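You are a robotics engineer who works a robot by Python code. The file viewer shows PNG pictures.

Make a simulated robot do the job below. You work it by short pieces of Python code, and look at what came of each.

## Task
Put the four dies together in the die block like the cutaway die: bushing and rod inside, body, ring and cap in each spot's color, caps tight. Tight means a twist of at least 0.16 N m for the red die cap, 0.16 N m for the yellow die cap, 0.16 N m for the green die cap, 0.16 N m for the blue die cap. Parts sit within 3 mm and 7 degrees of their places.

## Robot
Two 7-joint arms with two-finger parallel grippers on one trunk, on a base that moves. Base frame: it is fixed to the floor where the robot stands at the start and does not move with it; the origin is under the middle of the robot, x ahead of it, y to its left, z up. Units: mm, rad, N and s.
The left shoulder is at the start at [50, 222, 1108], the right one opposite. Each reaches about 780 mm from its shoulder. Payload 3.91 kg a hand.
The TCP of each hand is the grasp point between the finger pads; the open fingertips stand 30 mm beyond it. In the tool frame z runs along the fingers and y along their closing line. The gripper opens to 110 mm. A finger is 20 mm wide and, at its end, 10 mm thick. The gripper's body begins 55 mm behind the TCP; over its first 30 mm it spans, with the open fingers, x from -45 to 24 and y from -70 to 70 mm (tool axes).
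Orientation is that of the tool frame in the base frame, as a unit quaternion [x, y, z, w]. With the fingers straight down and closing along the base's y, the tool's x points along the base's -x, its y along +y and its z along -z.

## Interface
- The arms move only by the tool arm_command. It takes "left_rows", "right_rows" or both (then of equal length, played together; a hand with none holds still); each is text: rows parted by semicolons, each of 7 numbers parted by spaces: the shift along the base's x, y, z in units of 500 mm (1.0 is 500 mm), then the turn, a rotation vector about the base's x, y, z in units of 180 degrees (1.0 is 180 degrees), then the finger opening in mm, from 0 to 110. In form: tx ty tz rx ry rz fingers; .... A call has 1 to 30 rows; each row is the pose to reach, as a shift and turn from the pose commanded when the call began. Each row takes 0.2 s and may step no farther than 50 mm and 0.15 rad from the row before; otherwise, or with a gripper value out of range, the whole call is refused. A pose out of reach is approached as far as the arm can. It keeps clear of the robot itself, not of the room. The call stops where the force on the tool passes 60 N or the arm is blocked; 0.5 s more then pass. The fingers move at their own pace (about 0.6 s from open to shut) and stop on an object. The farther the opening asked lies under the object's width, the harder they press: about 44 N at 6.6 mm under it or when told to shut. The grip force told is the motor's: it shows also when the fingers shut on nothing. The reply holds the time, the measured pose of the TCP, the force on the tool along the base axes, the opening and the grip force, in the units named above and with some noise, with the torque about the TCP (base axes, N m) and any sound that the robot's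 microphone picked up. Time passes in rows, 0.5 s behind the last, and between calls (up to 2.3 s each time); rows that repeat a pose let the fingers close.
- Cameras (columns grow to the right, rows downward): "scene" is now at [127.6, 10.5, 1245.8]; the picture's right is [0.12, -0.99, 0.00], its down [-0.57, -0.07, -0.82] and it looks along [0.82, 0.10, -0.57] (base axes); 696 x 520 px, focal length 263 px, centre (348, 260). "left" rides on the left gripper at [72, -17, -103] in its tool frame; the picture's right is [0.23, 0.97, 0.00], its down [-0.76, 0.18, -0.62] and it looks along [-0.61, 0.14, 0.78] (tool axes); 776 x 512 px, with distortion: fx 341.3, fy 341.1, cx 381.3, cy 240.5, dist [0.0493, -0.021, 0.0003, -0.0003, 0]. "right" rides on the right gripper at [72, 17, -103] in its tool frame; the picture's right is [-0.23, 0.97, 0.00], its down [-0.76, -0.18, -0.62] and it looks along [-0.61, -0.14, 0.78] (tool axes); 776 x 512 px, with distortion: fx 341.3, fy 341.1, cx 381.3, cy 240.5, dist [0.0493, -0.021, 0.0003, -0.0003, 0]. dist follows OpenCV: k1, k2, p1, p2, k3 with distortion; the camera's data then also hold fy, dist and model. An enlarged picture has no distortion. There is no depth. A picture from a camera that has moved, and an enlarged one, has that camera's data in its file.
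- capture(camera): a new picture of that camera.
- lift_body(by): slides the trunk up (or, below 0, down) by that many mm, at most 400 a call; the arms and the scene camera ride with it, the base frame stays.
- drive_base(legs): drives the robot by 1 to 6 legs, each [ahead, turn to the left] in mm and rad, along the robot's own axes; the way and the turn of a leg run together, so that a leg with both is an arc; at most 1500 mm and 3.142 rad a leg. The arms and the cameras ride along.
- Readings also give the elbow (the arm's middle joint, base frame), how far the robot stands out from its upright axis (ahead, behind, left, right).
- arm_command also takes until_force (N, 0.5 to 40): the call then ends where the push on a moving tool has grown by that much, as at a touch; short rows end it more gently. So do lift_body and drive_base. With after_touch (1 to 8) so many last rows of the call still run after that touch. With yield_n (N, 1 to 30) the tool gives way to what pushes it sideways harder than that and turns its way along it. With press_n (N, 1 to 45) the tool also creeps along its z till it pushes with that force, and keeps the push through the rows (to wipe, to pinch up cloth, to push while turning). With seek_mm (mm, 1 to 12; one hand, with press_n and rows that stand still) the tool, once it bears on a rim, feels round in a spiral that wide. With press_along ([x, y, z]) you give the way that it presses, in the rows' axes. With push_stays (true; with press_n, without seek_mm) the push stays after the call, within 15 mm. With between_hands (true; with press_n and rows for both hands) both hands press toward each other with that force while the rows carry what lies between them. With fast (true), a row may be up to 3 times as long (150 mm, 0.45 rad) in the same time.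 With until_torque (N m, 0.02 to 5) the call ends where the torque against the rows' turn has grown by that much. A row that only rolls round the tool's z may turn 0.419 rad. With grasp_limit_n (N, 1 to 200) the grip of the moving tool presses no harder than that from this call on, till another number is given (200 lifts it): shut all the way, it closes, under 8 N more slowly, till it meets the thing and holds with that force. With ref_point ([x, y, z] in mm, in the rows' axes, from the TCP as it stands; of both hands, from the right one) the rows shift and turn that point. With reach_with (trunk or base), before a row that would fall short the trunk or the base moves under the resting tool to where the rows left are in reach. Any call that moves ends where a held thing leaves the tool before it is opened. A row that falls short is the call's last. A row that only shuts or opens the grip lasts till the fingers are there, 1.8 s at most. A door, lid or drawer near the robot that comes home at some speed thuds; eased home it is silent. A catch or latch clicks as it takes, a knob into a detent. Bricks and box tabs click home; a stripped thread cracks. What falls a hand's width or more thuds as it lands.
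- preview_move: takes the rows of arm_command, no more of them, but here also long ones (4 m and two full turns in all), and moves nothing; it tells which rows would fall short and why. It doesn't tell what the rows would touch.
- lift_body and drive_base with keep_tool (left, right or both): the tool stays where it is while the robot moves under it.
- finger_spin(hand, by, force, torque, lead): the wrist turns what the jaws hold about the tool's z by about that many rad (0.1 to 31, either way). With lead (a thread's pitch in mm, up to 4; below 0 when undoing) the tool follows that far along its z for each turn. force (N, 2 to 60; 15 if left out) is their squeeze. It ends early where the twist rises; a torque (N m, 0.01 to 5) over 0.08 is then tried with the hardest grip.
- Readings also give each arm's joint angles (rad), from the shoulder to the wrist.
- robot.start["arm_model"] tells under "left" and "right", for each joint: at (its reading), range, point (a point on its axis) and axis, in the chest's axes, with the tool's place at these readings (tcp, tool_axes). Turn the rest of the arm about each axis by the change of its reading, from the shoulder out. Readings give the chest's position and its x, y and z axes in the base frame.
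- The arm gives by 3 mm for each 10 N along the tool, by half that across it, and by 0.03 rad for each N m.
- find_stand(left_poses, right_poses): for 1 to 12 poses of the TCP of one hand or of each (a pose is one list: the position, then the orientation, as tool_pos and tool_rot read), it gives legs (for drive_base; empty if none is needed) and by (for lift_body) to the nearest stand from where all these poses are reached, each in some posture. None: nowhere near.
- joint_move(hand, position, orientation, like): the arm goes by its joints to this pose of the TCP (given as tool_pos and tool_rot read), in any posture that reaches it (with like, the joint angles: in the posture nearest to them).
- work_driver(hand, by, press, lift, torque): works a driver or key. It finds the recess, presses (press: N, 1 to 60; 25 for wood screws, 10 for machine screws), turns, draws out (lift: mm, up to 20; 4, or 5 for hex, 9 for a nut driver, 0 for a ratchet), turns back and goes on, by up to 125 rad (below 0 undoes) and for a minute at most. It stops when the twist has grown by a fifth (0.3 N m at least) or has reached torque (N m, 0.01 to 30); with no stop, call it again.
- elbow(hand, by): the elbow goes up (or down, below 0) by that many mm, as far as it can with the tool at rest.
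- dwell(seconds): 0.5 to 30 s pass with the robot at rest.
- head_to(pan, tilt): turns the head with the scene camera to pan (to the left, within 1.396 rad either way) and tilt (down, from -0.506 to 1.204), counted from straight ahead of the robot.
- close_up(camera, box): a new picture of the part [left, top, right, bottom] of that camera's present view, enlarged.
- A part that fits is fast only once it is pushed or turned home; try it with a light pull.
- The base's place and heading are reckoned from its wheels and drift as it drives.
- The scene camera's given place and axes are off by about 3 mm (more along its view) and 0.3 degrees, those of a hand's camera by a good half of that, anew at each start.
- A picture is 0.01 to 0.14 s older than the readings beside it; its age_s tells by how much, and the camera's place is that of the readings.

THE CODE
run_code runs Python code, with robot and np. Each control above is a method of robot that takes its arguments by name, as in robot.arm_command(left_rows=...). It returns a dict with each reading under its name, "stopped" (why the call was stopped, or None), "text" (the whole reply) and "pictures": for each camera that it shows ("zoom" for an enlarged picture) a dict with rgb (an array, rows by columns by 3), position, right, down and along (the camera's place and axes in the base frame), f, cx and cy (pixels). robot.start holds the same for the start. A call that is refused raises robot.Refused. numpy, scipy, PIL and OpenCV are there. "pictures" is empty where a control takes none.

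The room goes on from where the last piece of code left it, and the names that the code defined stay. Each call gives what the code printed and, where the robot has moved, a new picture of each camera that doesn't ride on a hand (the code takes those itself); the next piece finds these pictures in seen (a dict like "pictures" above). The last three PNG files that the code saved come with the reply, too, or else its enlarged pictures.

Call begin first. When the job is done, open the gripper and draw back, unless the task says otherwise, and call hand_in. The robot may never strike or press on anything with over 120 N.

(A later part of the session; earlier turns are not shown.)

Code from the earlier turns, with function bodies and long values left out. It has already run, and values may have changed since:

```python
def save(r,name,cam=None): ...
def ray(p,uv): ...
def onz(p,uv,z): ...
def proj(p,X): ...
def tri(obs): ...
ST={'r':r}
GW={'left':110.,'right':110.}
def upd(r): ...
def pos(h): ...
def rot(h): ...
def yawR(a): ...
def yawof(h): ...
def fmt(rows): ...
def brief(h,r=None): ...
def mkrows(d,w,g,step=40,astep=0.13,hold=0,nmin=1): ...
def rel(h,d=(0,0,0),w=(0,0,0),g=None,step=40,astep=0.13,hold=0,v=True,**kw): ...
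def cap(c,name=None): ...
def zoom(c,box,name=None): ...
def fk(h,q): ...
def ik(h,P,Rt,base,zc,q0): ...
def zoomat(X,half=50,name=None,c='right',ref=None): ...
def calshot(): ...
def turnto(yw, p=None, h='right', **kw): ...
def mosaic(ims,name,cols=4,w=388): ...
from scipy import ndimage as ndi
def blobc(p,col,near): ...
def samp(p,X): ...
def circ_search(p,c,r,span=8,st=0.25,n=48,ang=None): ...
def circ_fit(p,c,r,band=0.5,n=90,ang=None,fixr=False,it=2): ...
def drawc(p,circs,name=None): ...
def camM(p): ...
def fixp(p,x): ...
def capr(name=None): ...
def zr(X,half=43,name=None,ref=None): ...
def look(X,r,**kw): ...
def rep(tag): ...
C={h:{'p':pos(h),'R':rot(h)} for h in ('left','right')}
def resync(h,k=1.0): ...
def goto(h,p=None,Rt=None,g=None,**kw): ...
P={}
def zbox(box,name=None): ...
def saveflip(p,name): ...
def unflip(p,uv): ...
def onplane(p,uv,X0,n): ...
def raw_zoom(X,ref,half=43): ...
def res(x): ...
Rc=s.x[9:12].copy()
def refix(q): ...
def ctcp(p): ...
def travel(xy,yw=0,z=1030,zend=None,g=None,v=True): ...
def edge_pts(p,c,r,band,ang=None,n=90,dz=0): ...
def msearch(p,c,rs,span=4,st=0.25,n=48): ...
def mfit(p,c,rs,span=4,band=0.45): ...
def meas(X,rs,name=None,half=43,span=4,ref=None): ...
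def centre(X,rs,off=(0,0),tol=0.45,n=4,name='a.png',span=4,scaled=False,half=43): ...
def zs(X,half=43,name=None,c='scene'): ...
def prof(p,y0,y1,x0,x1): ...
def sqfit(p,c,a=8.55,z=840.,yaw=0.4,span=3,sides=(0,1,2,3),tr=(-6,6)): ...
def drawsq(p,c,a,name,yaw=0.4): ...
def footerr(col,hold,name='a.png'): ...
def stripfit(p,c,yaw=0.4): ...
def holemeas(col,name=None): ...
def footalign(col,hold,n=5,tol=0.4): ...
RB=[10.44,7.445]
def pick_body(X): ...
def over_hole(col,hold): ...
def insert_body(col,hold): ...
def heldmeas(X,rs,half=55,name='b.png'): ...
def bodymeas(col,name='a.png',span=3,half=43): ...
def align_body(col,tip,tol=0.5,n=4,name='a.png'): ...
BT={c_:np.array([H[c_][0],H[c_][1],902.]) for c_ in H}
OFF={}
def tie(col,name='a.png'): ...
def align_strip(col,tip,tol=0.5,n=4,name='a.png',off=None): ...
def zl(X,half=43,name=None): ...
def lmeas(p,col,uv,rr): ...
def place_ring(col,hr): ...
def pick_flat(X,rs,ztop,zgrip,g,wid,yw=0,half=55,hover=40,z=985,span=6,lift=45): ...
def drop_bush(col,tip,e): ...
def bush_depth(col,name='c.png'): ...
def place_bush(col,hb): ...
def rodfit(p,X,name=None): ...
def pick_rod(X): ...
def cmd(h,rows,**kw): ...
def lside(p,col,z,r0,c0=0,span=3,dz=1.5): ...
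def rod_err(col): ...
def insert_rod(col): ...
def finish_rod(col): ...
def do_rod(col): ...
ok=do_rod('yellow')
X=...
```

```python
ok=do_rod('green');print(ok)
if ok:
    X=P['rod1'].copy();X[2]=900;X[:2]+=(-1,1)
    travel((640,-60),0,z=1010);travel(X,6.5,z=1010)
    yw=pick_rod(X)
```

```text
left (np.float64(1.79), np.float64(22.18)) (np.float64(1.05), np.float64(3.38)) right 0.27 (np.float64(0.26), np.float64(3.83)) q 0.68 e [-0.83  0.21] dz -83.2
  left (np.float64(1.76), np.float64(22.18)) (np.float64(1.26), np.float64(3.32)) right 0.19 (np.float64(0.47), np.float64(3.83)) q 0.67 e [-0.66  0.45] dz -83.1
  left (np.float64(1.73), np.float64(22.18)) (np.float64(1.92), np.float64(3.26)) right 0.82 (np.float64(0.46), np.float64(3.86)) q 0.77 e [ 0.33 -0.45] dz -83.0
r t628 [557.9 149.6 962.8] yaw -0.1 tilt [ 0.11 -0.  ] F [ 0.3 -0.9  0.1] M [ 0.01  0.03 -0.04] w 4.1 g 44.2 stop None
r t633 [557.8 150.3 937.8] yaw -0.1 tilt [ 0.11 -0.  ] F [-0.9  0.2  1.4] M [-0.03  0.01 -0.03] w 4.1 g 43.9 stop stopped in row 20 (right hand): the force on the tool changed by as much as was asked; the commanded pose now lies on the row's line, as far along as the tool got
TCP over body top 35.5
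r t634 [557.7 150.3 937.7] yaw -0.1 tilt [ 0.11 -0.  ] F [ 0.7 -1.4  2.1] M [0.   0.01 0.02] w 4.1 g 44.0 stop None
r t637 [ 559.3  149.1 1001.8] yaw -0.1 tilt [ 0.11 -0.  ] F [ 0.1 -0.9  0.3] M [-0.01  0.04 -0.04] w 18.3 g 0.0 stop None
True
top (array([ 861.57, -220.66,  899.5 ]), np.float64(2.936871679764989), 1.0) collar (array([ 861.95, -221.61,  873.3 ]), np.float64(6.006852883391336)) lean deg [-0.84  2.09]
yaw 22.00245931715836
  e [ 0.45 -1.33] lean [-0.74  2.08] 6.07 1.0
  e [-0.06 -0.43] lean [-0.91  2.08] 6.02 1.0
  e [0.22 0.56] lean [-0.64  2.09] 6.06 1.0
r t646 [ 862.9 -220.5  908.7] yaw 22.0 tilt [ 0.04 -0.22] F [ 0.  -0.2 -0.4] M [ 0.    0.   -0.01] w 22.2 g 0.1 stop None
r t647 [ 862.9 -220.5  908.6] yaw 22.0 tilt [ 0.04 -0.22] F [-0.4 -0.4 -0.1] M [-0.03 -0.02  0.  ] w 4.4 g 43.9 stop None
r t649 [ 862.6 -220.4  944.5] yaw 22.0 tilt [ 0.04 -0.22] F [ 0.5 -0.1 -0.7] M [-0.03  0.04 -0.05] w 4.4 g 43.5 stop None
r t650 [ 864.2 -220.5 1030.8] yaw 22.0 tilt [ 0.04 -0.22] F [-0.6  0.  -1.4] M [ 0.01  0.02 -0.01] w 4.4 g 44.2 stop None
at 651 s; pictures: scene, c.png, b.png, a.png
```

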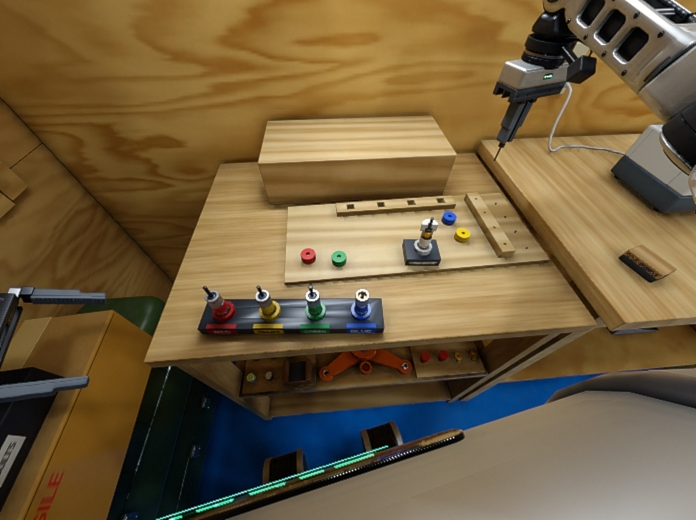

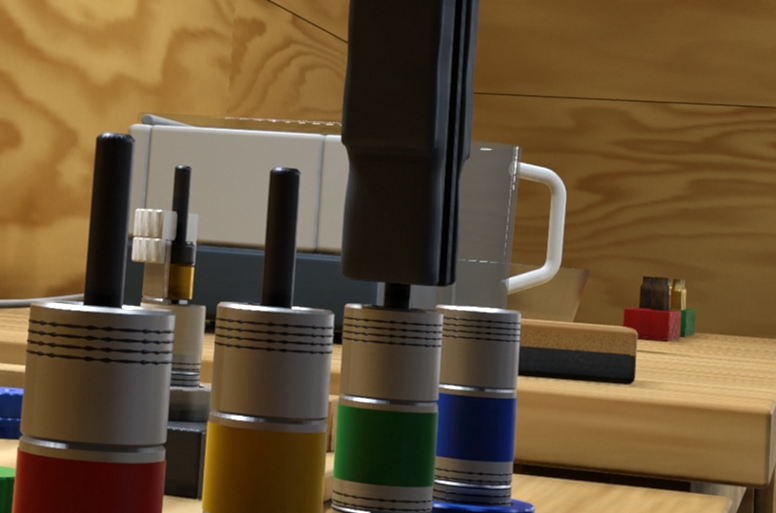

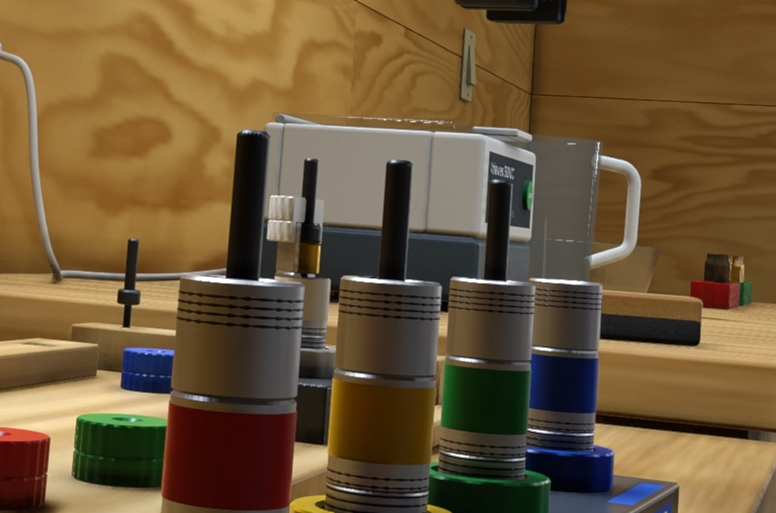

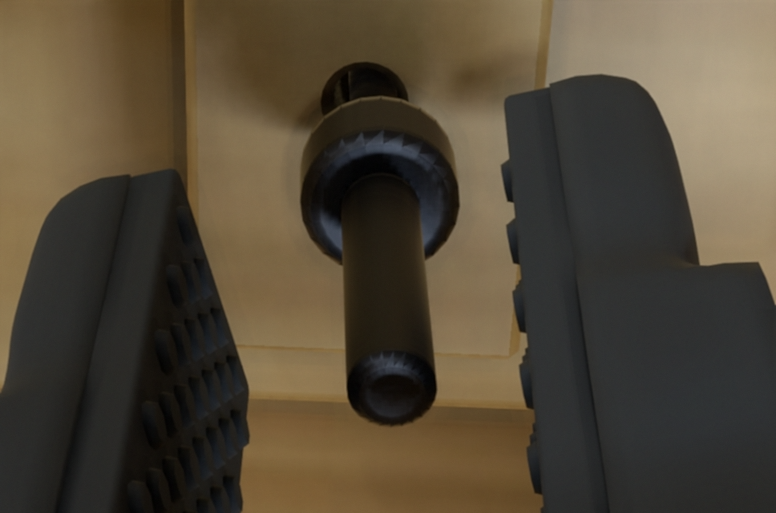

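```python
rel('left',(-28,-12,0),hold=2,step=10);print(ST['r']['left_elbow'])
ok=do_rod('blue');print(ok)
def vedge(p,col,lat,z0,z1,w=1.0):
    cc=np.array([BT[col][0],BT[col][1],0.]);o=np.array(p['position']);dn=(cc-o)*[1,1,0];dn/=np.linalg.norm(dn);sd=np.cross(dn,[0,0,1])
    z=np.arange(z0,z1,0.03);t=lat+np.linspace(-w,w,9);X=cc+t[:,None,None]*sd+z[None,:,None]*np.array([0,0,1.])
    v,_=samp(p,X);g=np.linalg.norm(ndi.gaussian_filter1d(np.sqrt(v).mean(0),5,axis=0,order=1,mode='nearest'),axis=-1);return round(z[g.argmax()],2)
lz=zl([558,190,905],50,'b.png')
for col in ('red','yellow','green','blue'):
    a=lside(lz,col,897,10.9);b=lside(lz,col,924,2.8,c0=a[0]);print(col,a[:2],b[:2],'rod top',vedge(lz,col,b[0],922,933),'body top',vedge(lz,col,a[0]+7,899.5,905),vedge(lz,col,a[0]-7,899.5,905))
```

```text
l t652 [452.6 462.2 917.9] yaw -74.0 tilt [ 16.83 -45.48] F [ 1.2 -0.1 -0.2] M [0.06 0.   0.01] w 110.0 g 0.1 stop None
[137.0, 603.1, 1147.0]
  left (np.float64(1.16), np.float64(22.12)) (np.float64(0.88), np.float64(3.23)) right -0.22 (np.float64(-0.98), np.float64(3.86)) q 0.77 e [-0.05 -0.77] dz -83.4
  left (np.float64(1.22), np.float64(22.12)) (np.float64(1.29), np.float64(3.2)) right 1.38 (np.float64(1.66), np.float64(3.8)) q 0.58 e [-0.02  0.29] dz -83.8
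r t660 [560.6  69.7 962.5] yaw -0.1 tilt [-0.11  0.23] F [ 0.2 -0.2  0. ] M [-0.05 -0.02  0.02] w 4.4 g 43.6 stop None
r t665 [559.7  71.3 936.3] yaw -0.1 tilt [-0.11  0.23] F [0.5 0.3 0.3] M [-0.01  0.06 -0.03] w 4.4 g 44.0 stop stopped in row 20 (right hand): the force on the tool changed by as much as was asked; the commanded pose now lies on the row's line, as far along as the tool got
TCP over body top 34.5
r t666 [559.7  71.3 936.2] yaw -0.1 tilt [-0.11  0.23] F [ 0.3 -0.3  4.8] M [-0.04  0.01  0.01] w 4.4 g 43.9 stop None
r t669 [560.8  68.9 999.5] yaw -0.1 tilt [-0.11  0.23] F [-0.1  0.5 -0.2] M [-0.02  0.01 -0.01] w 17.6 g 0.1 stop None
True
red (np.float64(0.97), np.float64(21.73)) (np.float64(0.56), np.float64(5.29)) rod top 924.85 body top 899.92 899.86
yellow (np.float64(1.06), np.float64(21.85)) (np.float64(0.83), np.float64(5.23)) rod top 924.61 body top 899.83 899.71
green (np.float64(1.21), np.float64(22.15)) (np.float64(1.54), np.float64(5.2)) rod top 924.46 body top 899.77 899.68
blue (np.float64(1.04), np.float64(22.12)) (np.float64(3.27), np.float64(6.01)) rod top 923.83 body top 899.68 899.68
at 669 s; pictures: scene, a.png, c.png, b.png
```

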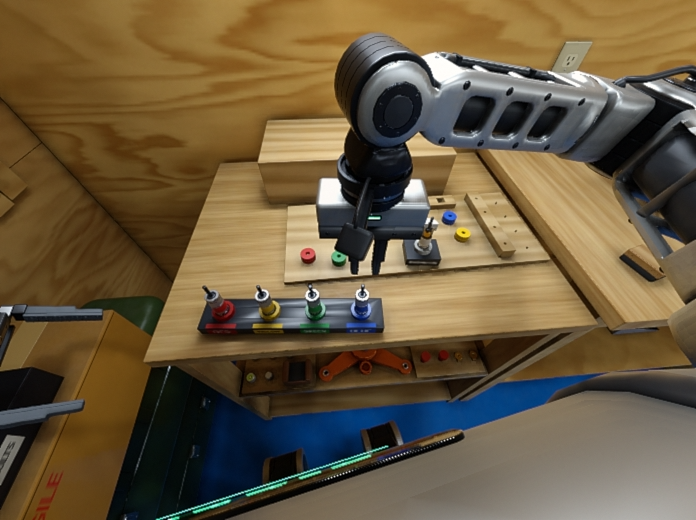

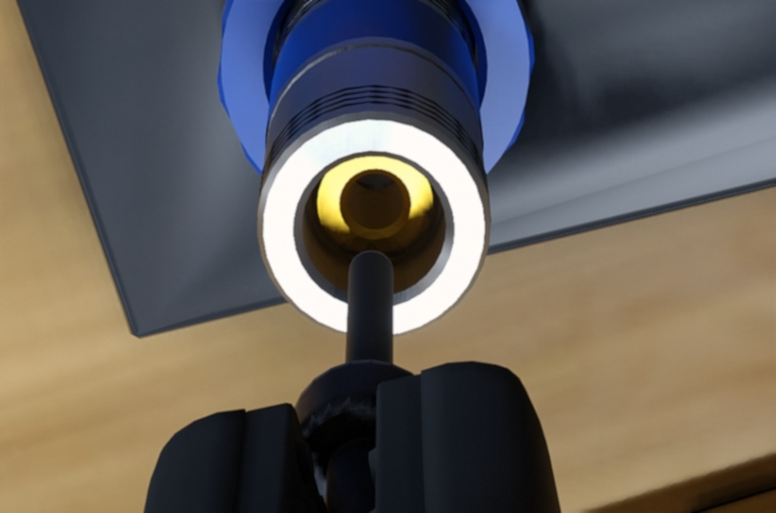

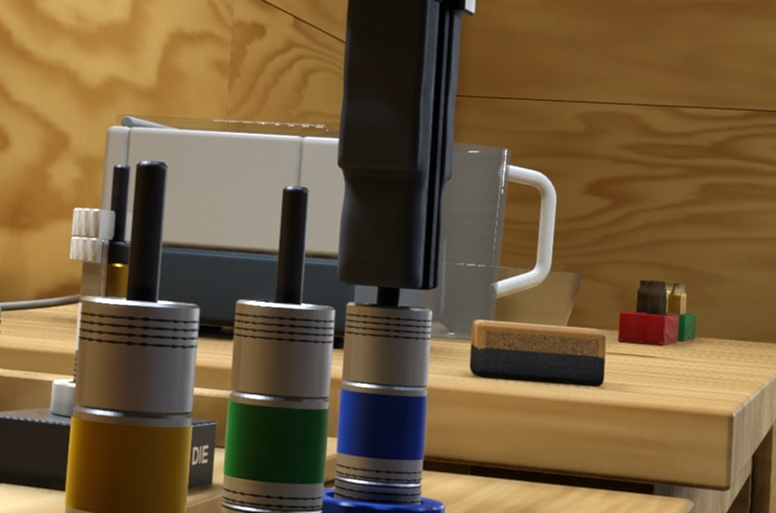

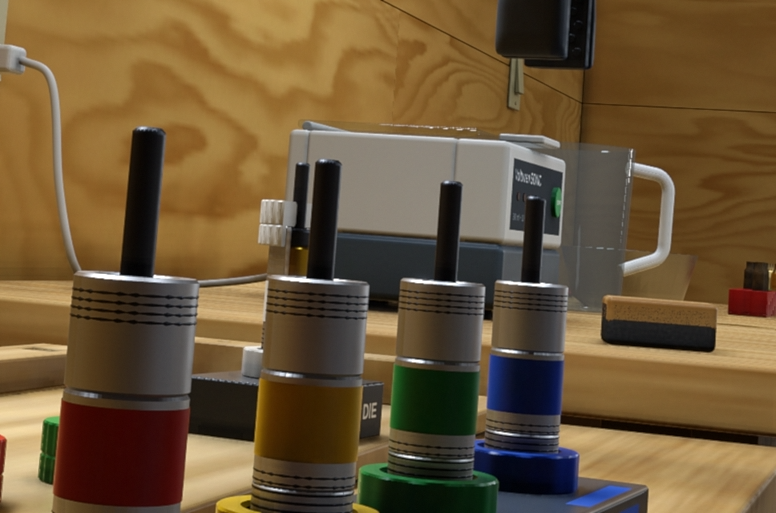

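```python
RC=[4.855,14.88]
hc_=pick_flat(Rc[:2],RC,850.9,14.0,48,29.5,yw=0,half=50,hover=35,z=1000,span=4,lift=60)
travel(BT['red'],0,z=1015,zend=1015,v=False)
ref=capr('a.png');pp=zr(BT['red']+[0,0,12],43,'c.png',ref)
```

```text
c [687.34 176.32 850.9 ] k 0.9906 q 1.01 err [0.22 1.35] dz -66.2 tilt [ 0.16 -0.04]
  c [687.94 176.5  850.9 ] k 0.9936 q 1.01 err [-0.01 -0.09] dz -66.1 tilt [ 0.17 -0.04]
  c [688.07 175.61 850.9 ] k 0.9940 q 0.91 err [ 0.11 -0.34] dz -35.9 tilt [ 0.11 -0.16]
r t676 [688.3 176.6 865.5] yaw -0.0 tilt [ 0.11 -0.11] F [-0.6 -1.7  1.1] M [-0.01  0.01 -0.03] w 47.5 g 0.1 stop None
before grip [  0.04  -0.49 -15.53] q 0.91
r t677 [688.3 176.5 865.5] yaw -0.0 tilt [ 0.11 -0.11] F [-0.5  0.3  0.1] M [0.01 0.02 0.  ] w 29.3 g 44.1 stop None
r t679 [688.7 175.6 940.8] yaw -0.0 tilt [ 0.11 -0.23] F [ 0.5 -0.7 -0.2] M [ 0.03  0.01 -0.03] w 29.3 g 43.7 stop None
hold [ 0.04 -0.03 15.24] q 0.84
at 682 s; pictures: scene, b.png, a.png, c.png
```

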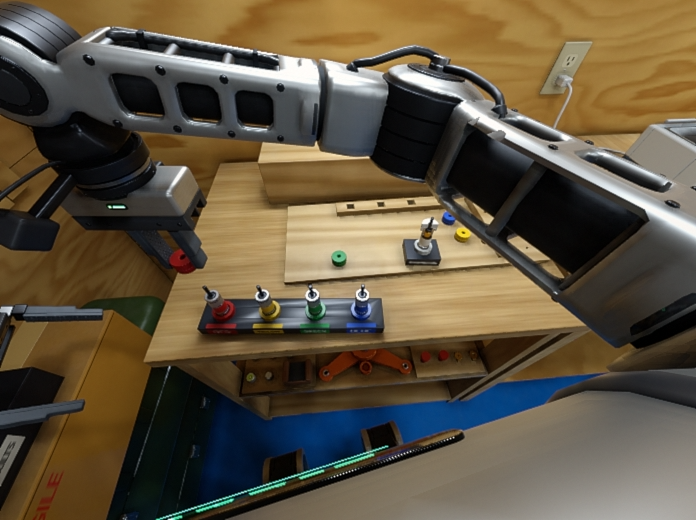

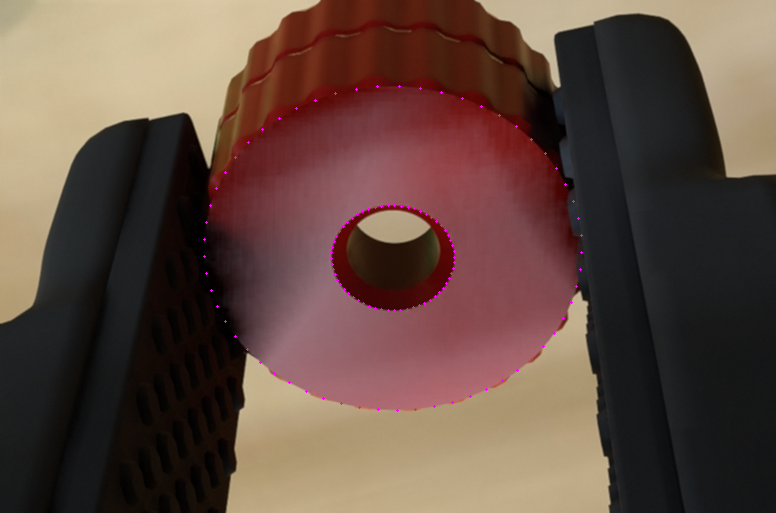

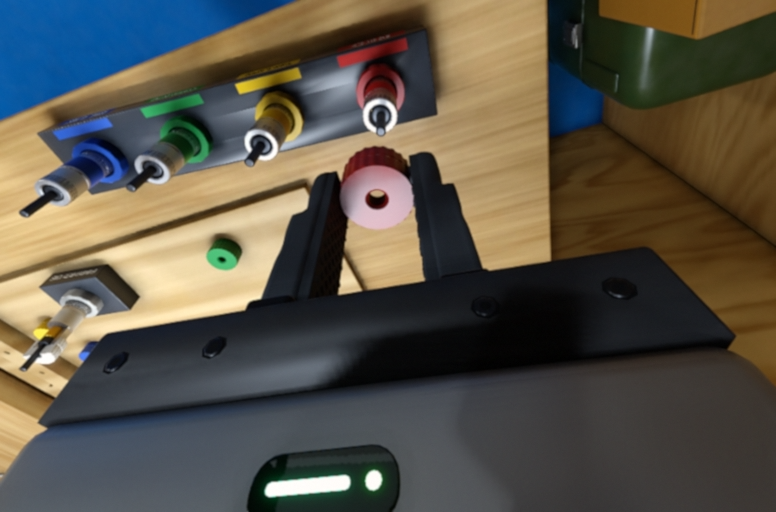

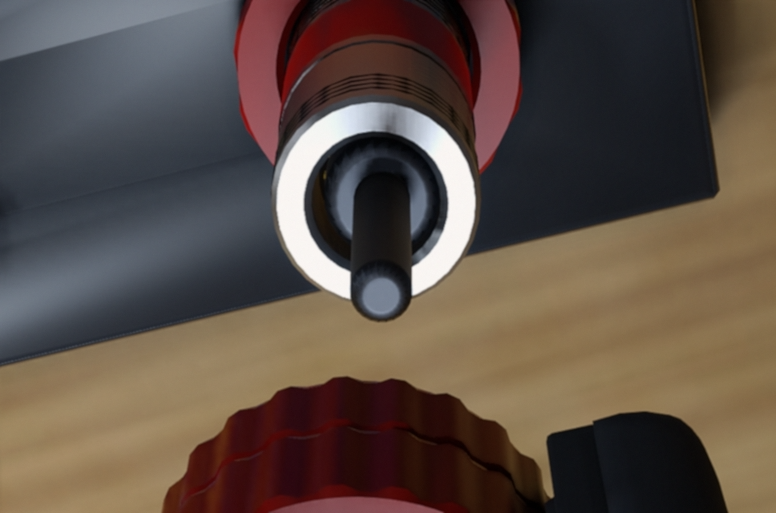

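```python
def cap_state(col,hc):
    hm=holemeas(col);d=hm['t']+hm['Mt']@np.array(hc)-hm['cs']-OFF[col];print('  cap top rel body top',d,'tilt',np.degrees(hm['Mt'][:2,2]));return d
def set_cap(col,hc):
    m,hm=tie(col)
    zax=hm['Mt'][:,2];w=np.cross(zax,[0,0,-1.])
    tip=hc+[0,0,10]
    e=align_strip(col,tip,n=1)
    rel('right',(e[0],e[1],e[2]+29),w=w,hold=2,step=20,v=False)
    e=align_strip(col,tip,tol=0.45)
    zl(BT[col]+[0,0,15],43,'b.png')
    r=rel('right',(e[0]*.5,e[1]*.5,-14),step=1,until_force=3)
    d=cap_state(col,hc)
    if not r['stopped']:
        r=rel('right',(-d[0]*.7,-d[1]*.7,-18),step=1,until_force=4)
        d=cap_state(col,hc)
    zl(BT[col]+[0,0,5],43,'c.png')
    return d
d=set_cap('red',hc_)
```

```text
tie red [-0.21  0.14 61.19] q 0.82 w 25.07
  err [  0.5    0.7  -87.69] w 25.06 tilt [ 0.19 -0.13]
  err [ -0.47  -0.07 -28.81] w 25.13 tilt [-0.36  0.26]
  err [  0.26   0.12 -28.52] w 25.18 tilt [-0.42  0.35]
r t687 [557.6 310.2 942.3] yaw 0.1 tilt [-0.34  0.34] F [-0.2 -0.3 -1. ] M [ 0.02 -0.02  0.02] w 29.3 g 44.0 stop None
  cap top rel body top [ 0.45  0.08 24.88] tilt [-0.52  0.33]
r t690 [557.  309.8 932.6] yaw 0.1 tilt [-0.34  0.23] F [-0.7 -1.2  0.2] M [-0.07 -0.02  0.04] w 29.3 g 43.6 stop stopped in row 14 (right hand): the force on the tool changed by as much as was asked; the commanded pose now lies on the row's line, as far along as the tool got
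  cap top rel body top [ 0.53  0.   14.83] tilt [-0.37  0.15]
at 690 s; pictures: scene, a.png, b.png, c.png
```

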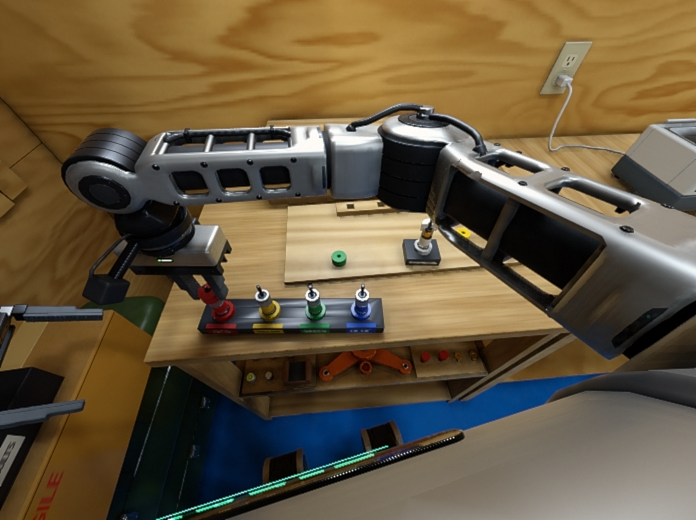

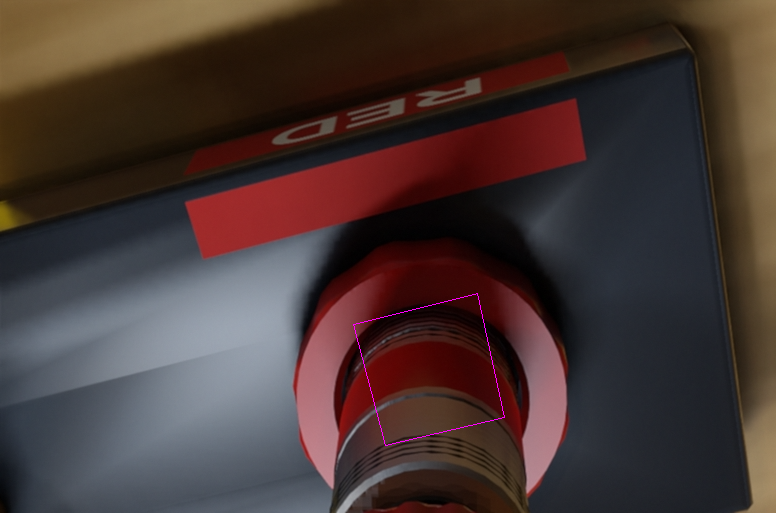

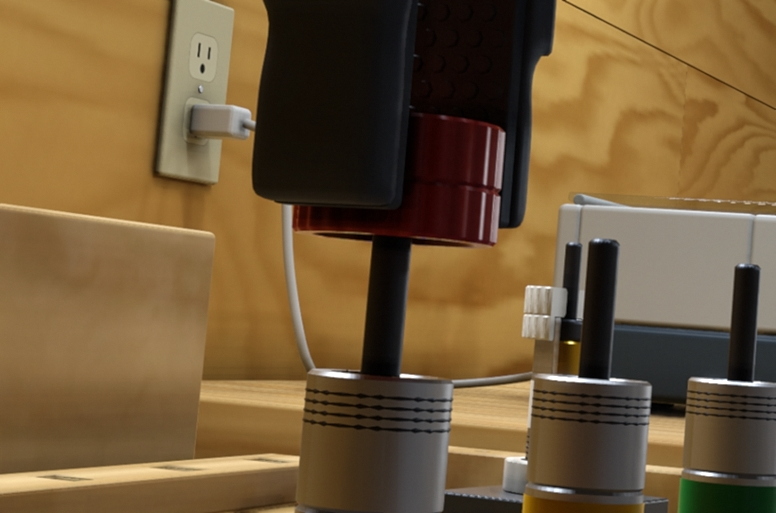

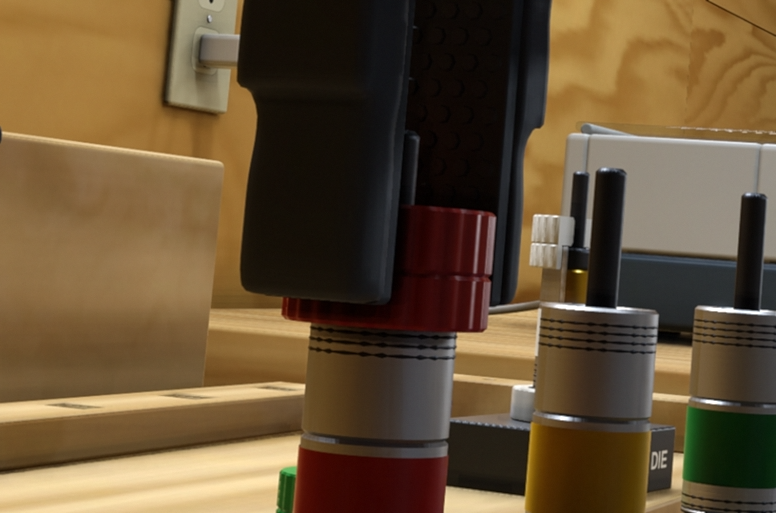

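```python
def capz(col):
    lz=zl(BT[col]+[0,0,0],43,'c.png')
    a=lside(lz,col,886,10.9);return a[0],vedge(lz,col,a[0]+5,888,900,w=2)
print(capz('red'))
r=cmd('right',[((0,0,0),(0,0,0),0)]*5,press_n=6);brief('right');d=cap_state('red',hc_);print(capz('red'))
rows=[((0,0,0),(0,0,-np.radians(60)*i/10),0) for i in range(1,11)]
r=cmd('right',rows,press_n=6,until_torque=0.2);brief('right');print(r['text'][-600:]);print(capz('red'))
```

```text
(np.float64(0.73), np.float64(893.31))
r t692 [556.8 310.1 932.5] yaw 0.1 tilt [-0.34 -0.11] F [ 0.  -0.5  4.1] M [-0.13 -0.07 -0.02] w 29.3 g 44.2 stop None
  cap top rel body top [ 0.35  0.26 14.79] tilt [-0.26  0.03]
(np.float64(0.58), np.float64(893.13))
r t694 [557.4 309.6 931.8] yaw -59.5 tilt [-0.26  0.01] F [-1.5 -2.1  4.5] M [-0.22  0.09  0.04] w 29.3 g 43.8 stop None
1, -0.002]
right_ft_force: [-1.5, -2.1, 4.5]
right_moment: [-0.22, 0.09, 0.04]
right_gripper_width: 29.3
right_grasp_force: 43.8
right_joint angles: [1.354, -0.176, -1.445, 1.342, 1.328, -1.677, 2.784]
right_elbow: [587.2, 24.5, 1097.2]
right joints allow a turn about the tool's z of: [0.175, -5.76]
trunk travel left (down, up): [-397.0, 85.0]
robot x, y, heading: [229.7, 88.2, 0.255]
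stands out: [435.0, 293.0, 575.0, 293.0]
chest position: [227.2, 86.5, 1154.9]
chest axes: [[0.9683, 0.25, 0.0005], [-0.25, 0.9683, 0.0003], [-0.0004, -0.0004, 1.0]]
head pan, tilt: [-0.25, 0.899]
stops so far: 1
(np.float64(0.92), np.float64(893.07))
at 694 s; pictures: scene, c.png
```

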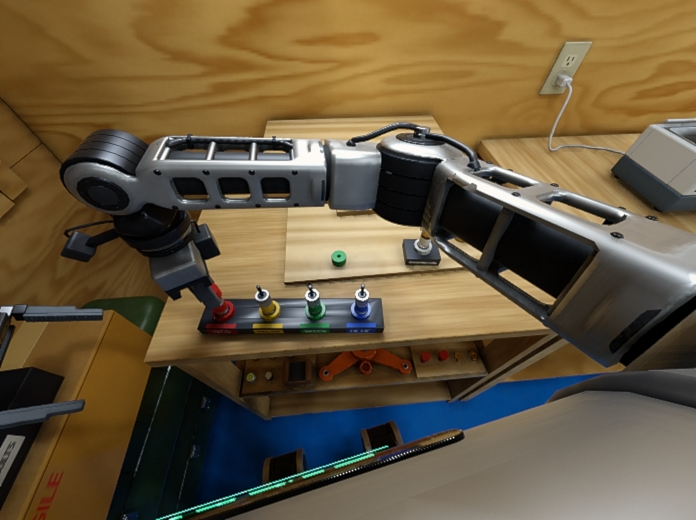

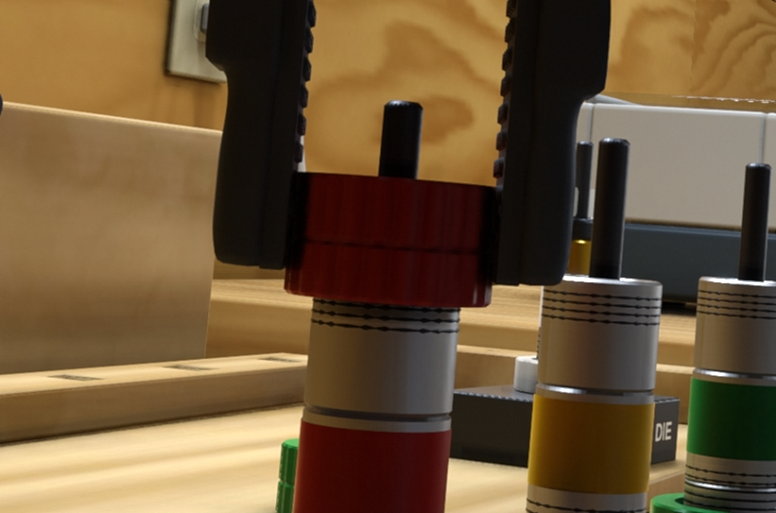

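```python
def q7(): return ST['r']['right_joint angles'][6]
def roll(a,g=None,st=0.35,**kw):
    # a>0: clockwise from above; chunks under 150 deg
    g=GW['right'] if g is None else g
    n=int(np.ceil(abs(a)/2.6));done=0
    for k in range(n):
        b=a/n;m=int(np.ceil(abs(b)/st));zax=C['right']['R'].apply([0,0,1]) if abs(st)>0.15 else np.array([0,0,-1.])
        zax=C['right']['R'].apply([0,0,1])
        r=cmd('right',[((0,0,0),zax*b*i/m,g) for i in range(1,m+1)]+([((0,0,0),zax*b,g)] if 'press_n' not in kw else []),**kw)
        if r['stopped']: break
    return r
def captop(col,name='a.png',h=13):
    m=meas(BT[col]+[0,0,h],RC,name,span=3,half=50);print('  cap',m['ds'],'q %.2f'%m['q'],'tilt',np.degrees(m['p']['Mt'][:2,2]));return m
def rewind(col,q=-2.7):
    rel('right',g=42,v=False);rel('right',g=42,hold=1,v=False);resync('right')
    a=q-q7();n=int(np.ceil(abs(a)/2.0))
    for k in range(n): rel('right',w=(0,0,-a/n),astep=0.14,v=False)
    for i in range(3):
        m=captop(col);assert m['q']>0.35
        zax=m['p']['Mt'][:,2];w=np.cross(zax,[0,0,-1.]);e=m['ds']+[0,0,15.5]
        if np.abs(e[:2]).max()<0.55 and abs(e[2])<1.5 and np.abs(w).max()<0.008: break
        rel('right',e,w=w*0.7,hold=2,v=False)
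    rel('right',g=0,v=False);rel('right',g=0,hold=1)
def protr(col):
    lz=zl(BT[col]+[0,0,5],43,'c.png');return lz
rewind('red');print(q7())
for k in range(4):
    q0=q7();r=roll(1.3,st=0.12,press_n=5,until_torque=0.18);brief('right');print('turned',q7()-q0)
    if r['stopped']: break
protr('red');
```

```text
cap [ -0.61  -0.66 -12.67] q 0.78 tilt [0.27 0.24]
  cap [ -0.76   0.5  -15.64] q 0.79 tilt [0.23 0.24]
  cap [  0.06  -0.74 -15.7 ] q 0.78 tilt [-0.37 -0.26]
r t708 [556.9 309.2 930.9] yaw -105.8 tilt [0.11 0.23] F [-0.8  0.4 -0.2] M [0.   0.   0.01] w 29.9 g 44.1 stop None
-2.66
r t711 [556.3 309.6 930.6] yaw -179.9 tilt [ 0.23 -0.11] F [-0.9  0.2  3.6] M [ 0.   -0.05  0.02] w 29.9 g 43.9 stop None
turned 1.2830000000000001
r t713 [555.8 311.8 931.3] yaw 105.5 tilt [-0.02  0.16] F [-0.2 -0.4  3.4] M [-0.08  0.    0.01] w 29.9 g 43.8 stop None
turned 1.284
r t716 [556.2 311.6 931. ] yaw 31.1 tilt [0.08 0.14] F [ 1.7 -0.1  4.9] M [-0.02 -0.14  0.02] w 29.9 g 43.6 stop None
turned 1.271
r t719 [555.  309.5 930.4] yaw -43.2 tilt [0.34 0.24] F [-0.1  0.   3.6] M [-0.02  0.06  0.02] w 29.9 g 44.3 stop None
turned 1.2360000000000002
at 719 s; pictures: scene, a.png, c.png
```

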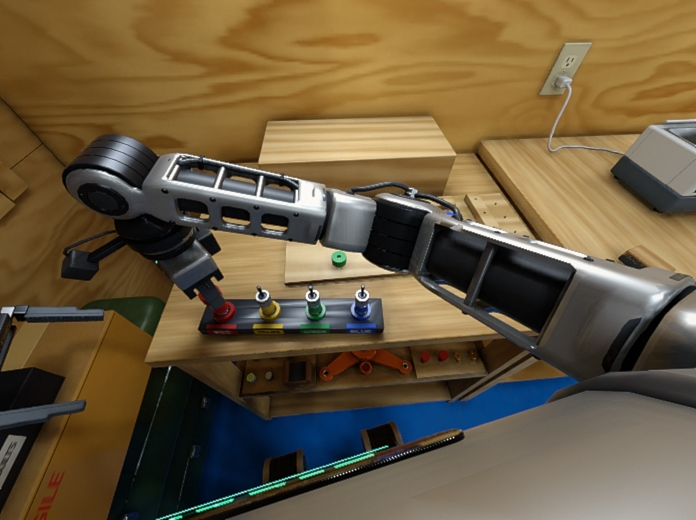

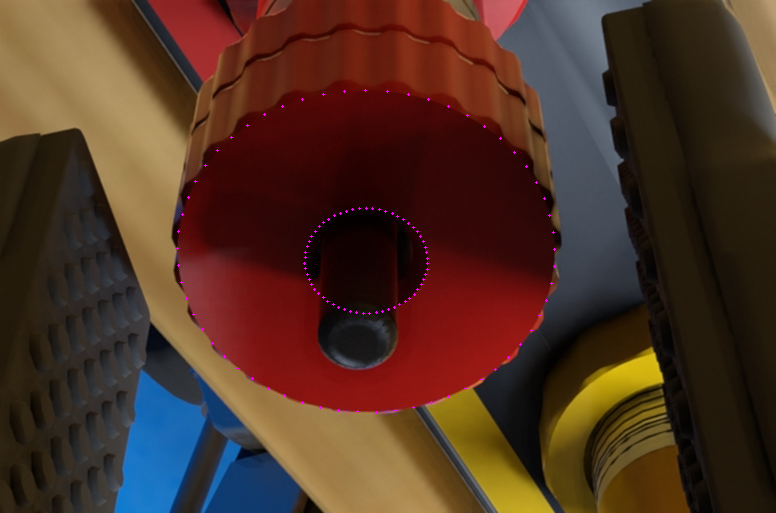

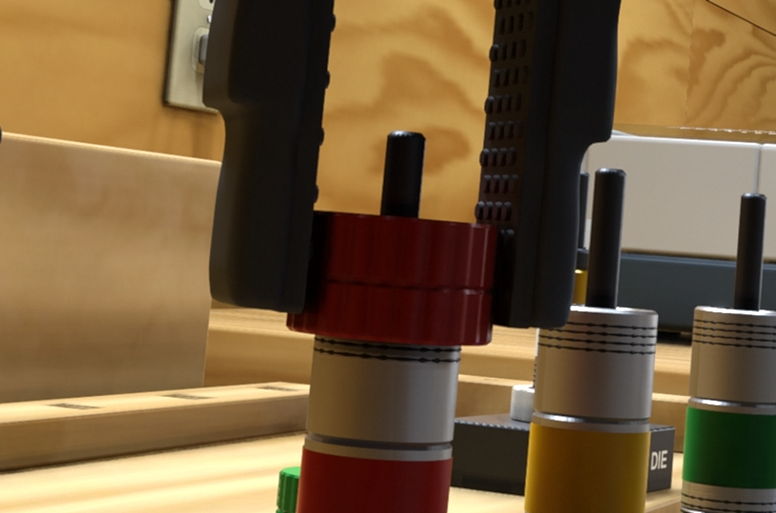

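```python
print(ST['r']['right_elbow'],ST['r']['right_joint angles'])
def stroke(col,tq=0.18):
    for k in range(5):
        a=min(1.3,2.8-q7())
        if a<0.25: return False
        q0=yawof('right');r=roll(a,st=0.1,press_n=5,until_torque=tq);brief('right');print('turned %.0f'%((q0-yawof('right'))%360),ST['r']['right_elbow'])
        if r['stopped']: return True
    return False
rewind('red')
if ST['r']['right_elbow'][2]<1060: print('elbow low')
done=stroke('red');protr('red');print(done)
```

```text
[561.6, 33.7, 1039.5] [1.127, -0.225, -1.21, 1.354, 1.014, -1.881, 2.414]
  cap [  0.57  -0.15 -11.73] q 0.83 tilt [ 0.45 -0.07]
  cap [ -0.25  -0.17 -15.86] q 0.80 tilt [ 0.41 -0.03]
r t731 [557.4 309.6 931.4] yaw -110.2 tilt [ 0.04 -0.25] F [-0.3 -0.2  0.6] M [-0.05  0.03  0.03] w 29.6 g 44.3 stop None
r t734 [556.3 309.7 931.2] yaw 175.3 tilt [ 0.23 -0.01] F [-1.6 -0.5  3.6] M [-0.19  0.07  0.03] w 29.6 g 44.3 stop None
turned 74 [594.0, 26.0, 1118.2]
r t736 [556.4 310.  930.9] yaw 101.0 tilt [0. 0.] F [-0.4  0.8  3.3] M [-0.01  0.1   0.04] w 29.6 g 44.2 stop None
turned 74 [588.5, 21.5, 1098.5]
r t740 [556.2 311.3 931.1] yaw 26.5 tilt [-0.11 -0.03] F [0.3 1.6 5.8] M [0.11 0.06 0.01] w 29.6 g 44.5 stop None
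turned 75 [578.3, 25.7, 1070.3]
r t742 [558.  309.7 929.6] yaw -48.0 tilt [-0.42  0.19] F [0.4 0.1 4.9] M [ 0.05 -0.09  0.  ] w 29.6 g 43.3 stop None
turned 74 [562.3, 30.8, 1038.7]
r t744 [557.9 309.8 929.6] yaw -66.1 tilt [-0.29  0.19] F [1.6 0.2 3.7] M [ 0.05 -0.09  0.  ] w 29.6 g 44.2 stop None
turned 18 [556.4, 34.6, 1027.5]
False
at 744 s; pictures: scene, a.png, c.png
```

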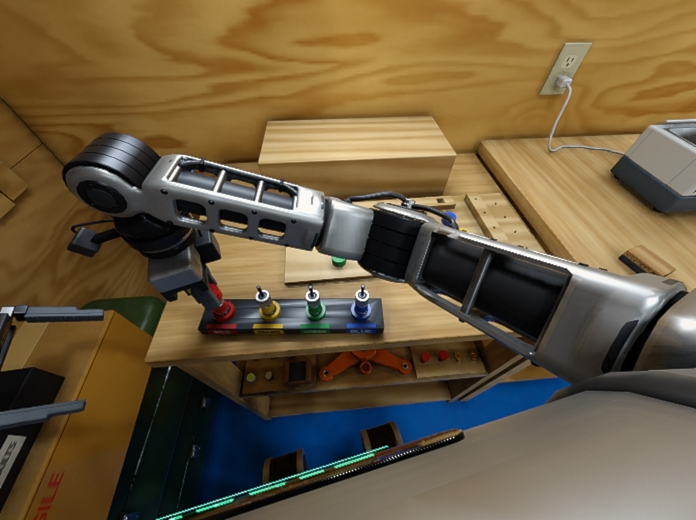

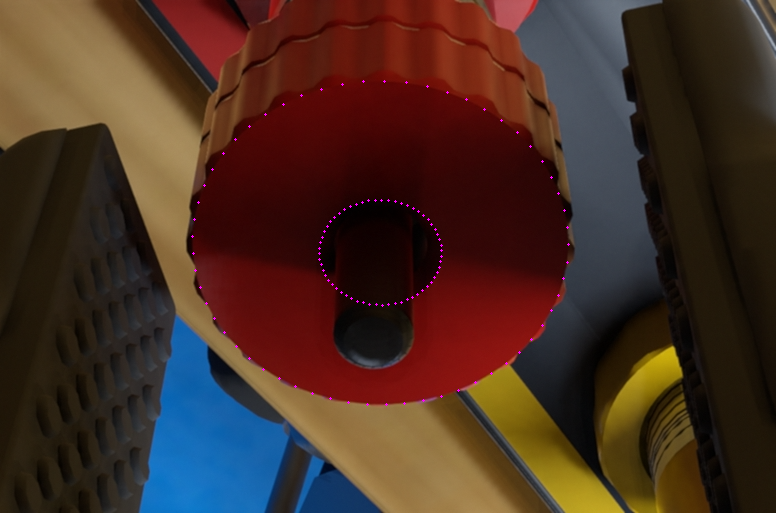

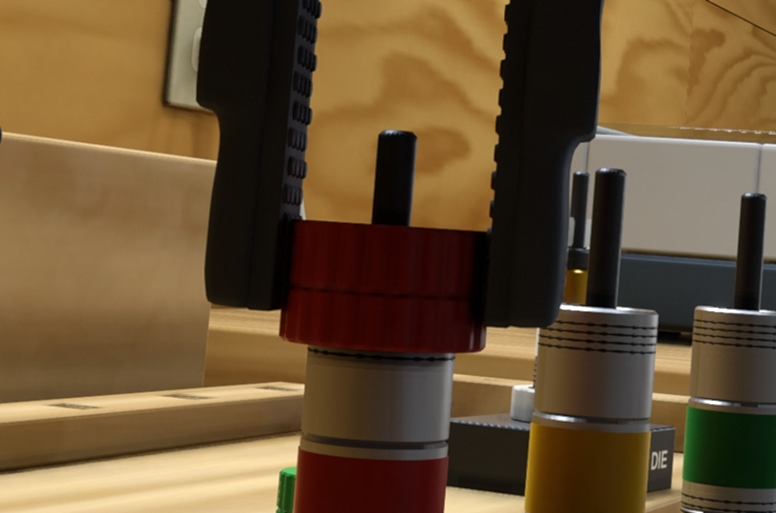

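```python
def stroke(col,tq=0.18,qmax=1.7,st=0.08):
    for k in range(5):
        a=min(1.3,qmax-q7())
        if a<0.25 or ST['r']['right_elbow'][2]<1045: return False
        q0=yawof('right');r=roll(a,st=st,press_n=5,until_torque=tq);brief('right');print('turned %.0f'%((q0-yawof('right'))%360),ST['r']['right_elbow'])
        if r['stopped']: return True
    return False
rewind('red')
done=stroke('red');protr('red');print(done);print(ST['r']['text'][-400:])
```

```text
cap [ -0.06   0.   -13.28] q 0.78 tilt [-0.2   0.25]
  cap [ -0.32   0.95 -15.57] q 0.78 tilt [-0.13  0.41]
  cap [ -0.07  -0.36 -15.48] q 0.79 tilt [-0.21 -0.2 ]
r t757 [556.1 308.6 930.3] yaw -112.2 tilt [-0.1  -0.06] F [ 0.6 -0.1 -0.5] M [0.   0.03 0.  ] w 29.4 g 43.9 stop None
r t761 [556.1 308.5 930. ] yaw 173.3 tilt [-0.1   0.24] F [-0.2 -0.4  5. ] M [-0.01  0.03  0.02] w 29.4 g 44.1 stop None
turned 74 [593.0, 22.9, 1107.2]
r t765 [556.1 311.1 928.5] yaw 98.8 tilt [0.24 0.1 ] F [ 0.  -0.7  6.5] M [-0.02 -0.01 -0.02] w 29.4 g 44.3 stop None
turned 75 [588.1, 23.5, 1088.9]
r t768 [556.1 310.9 928.2] yaw 24.5 tilt [0.34 0.07] F [0.1 0.4 4.2] M [ 0.   -0.01  0.05] w 29.4 g 43.5 stop None
turned 74 [577.2, 29.1, 1063.6]
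r t770 [556.5 309.9 927.8] yaw 0.6 tilt [0.34 0.23] F [ 0.  -0.5  3.6] M [-0.11  0.05  0.05] w 29.4 g 44.1 stop None
turned 24 [570.9, 29.3, 1051.1]
False

right_elbow: [570.9, 29.3, 1051.1]
right joints allow a turn about the tool's z of: [1.396, -4.712]
trunk travel left (down, up): [-398.0, 84.0]
robot x, y, heading: [229.7, 88.2, 0.255]
stands out: [421.0, 293.0, 575.0, 293.0]
chest position: [226.6, 87.0, 1152.2]
chest axes: [[0.9683, 0.25, 0.0003], [-0.25, 0.9683, 0.0001], [-0.0003, -0.0002, 1.0]]
head pan, tilt: [-0.25, 0.899]
stops so far: 1
at 770 s; pictures: scene, a.png, c.png
```

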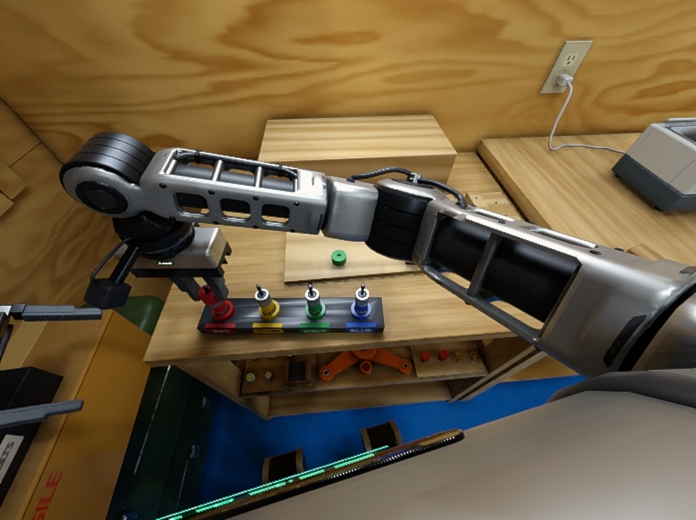

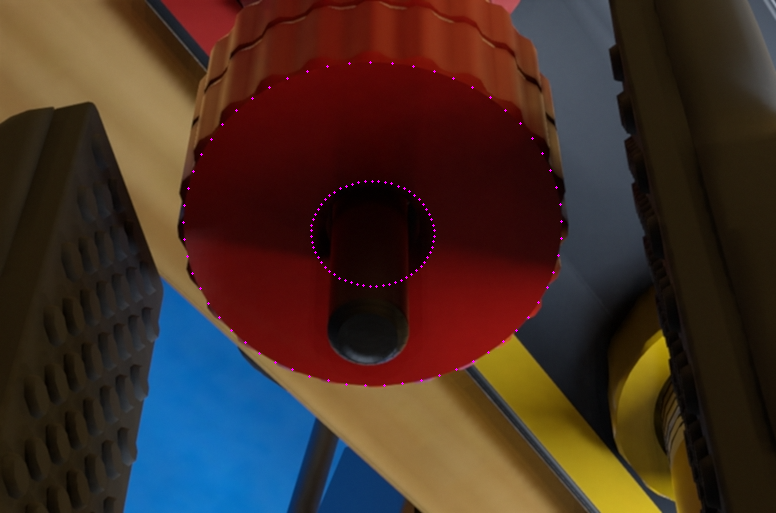

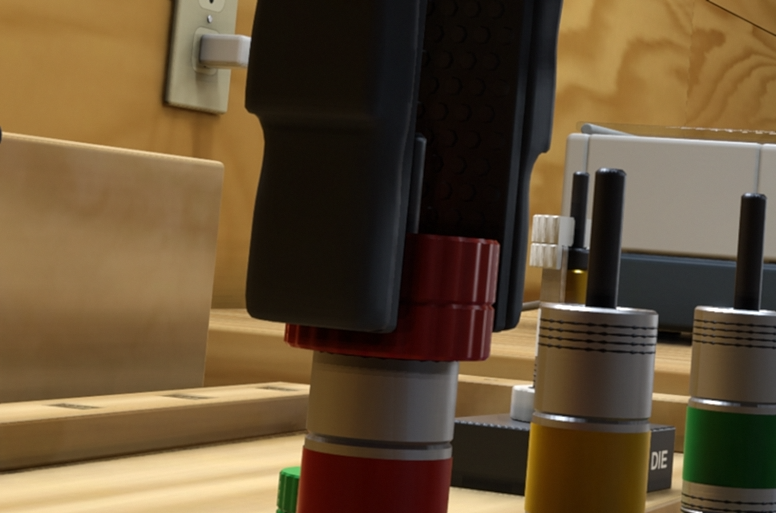

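```python
rewind('red');d=None
zl(BT['red']+[0,0,5],43,'b.png')
done=stroke('red');protr('red');print(done);print(ST['r']['text'][-300:])
```

```text
cap [  0.37  -0.65 -12.8 ] q 0.79 tilt [ 0.31 -0.42]
  cap [ -0.23  -0.12 -15.96] q 0.77 tilt [-0.2  0.1]
r t782 [556.  309.9 928.8] yaw -108.2 tilt [-0.23  0.12] F [-1.4  0.2  0.3] M [ 0.   -0.01  0.02] w 29.4 g 43.5 stop None
r t785 [555.4 309.9 928.5] yaw 177.5 tilt [0.23 0.22] F [0.  0.9 3.7] M [0.   0.05 0.06] w 29.4 g 44.0 stop None
turned 74 [592.9, 25.4, 1106.1]
r t789 [557.7 310.6 927.8] yaw 102.8 tilt [-0.11  0.23] F [-0.3  0.   5.7] M [-0.09  0.    0.19] w 29.4 g 43.9 stop None
turned 75 [586.4, 22.2, 1082.6]
r t791 [557.9 310.9 927.7] yaw 85.7 tilt [0.02 0.49] F [-0.6  0.5 -0.3] M [0.01 0.01 0.  ] w 29.4 g 43.4 stop stopped in row 5 (right hand): the torque grew by the amount asked; the commanded pose is now the measured one
turned 17 [585.5, 24.3, 1077.8]
True
435.0, 293.0, 576.0, 293.0]
chest position: [226.8, 87.2, 1151.8]
chest axes: [[0.9683, 0.2499, 0.0], [-0.2499, 0.9683, 0.0], [0.0, 0.0, 1.0]]
head pan, tilt: [-0.25, 0.899]
stops so far: 1
stopped in row 5 (right hand): the torque grew by the amount asked; the commanded pose is now the measured one
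at 791 s; pictures: scene, a.png, b.png, c.png
```

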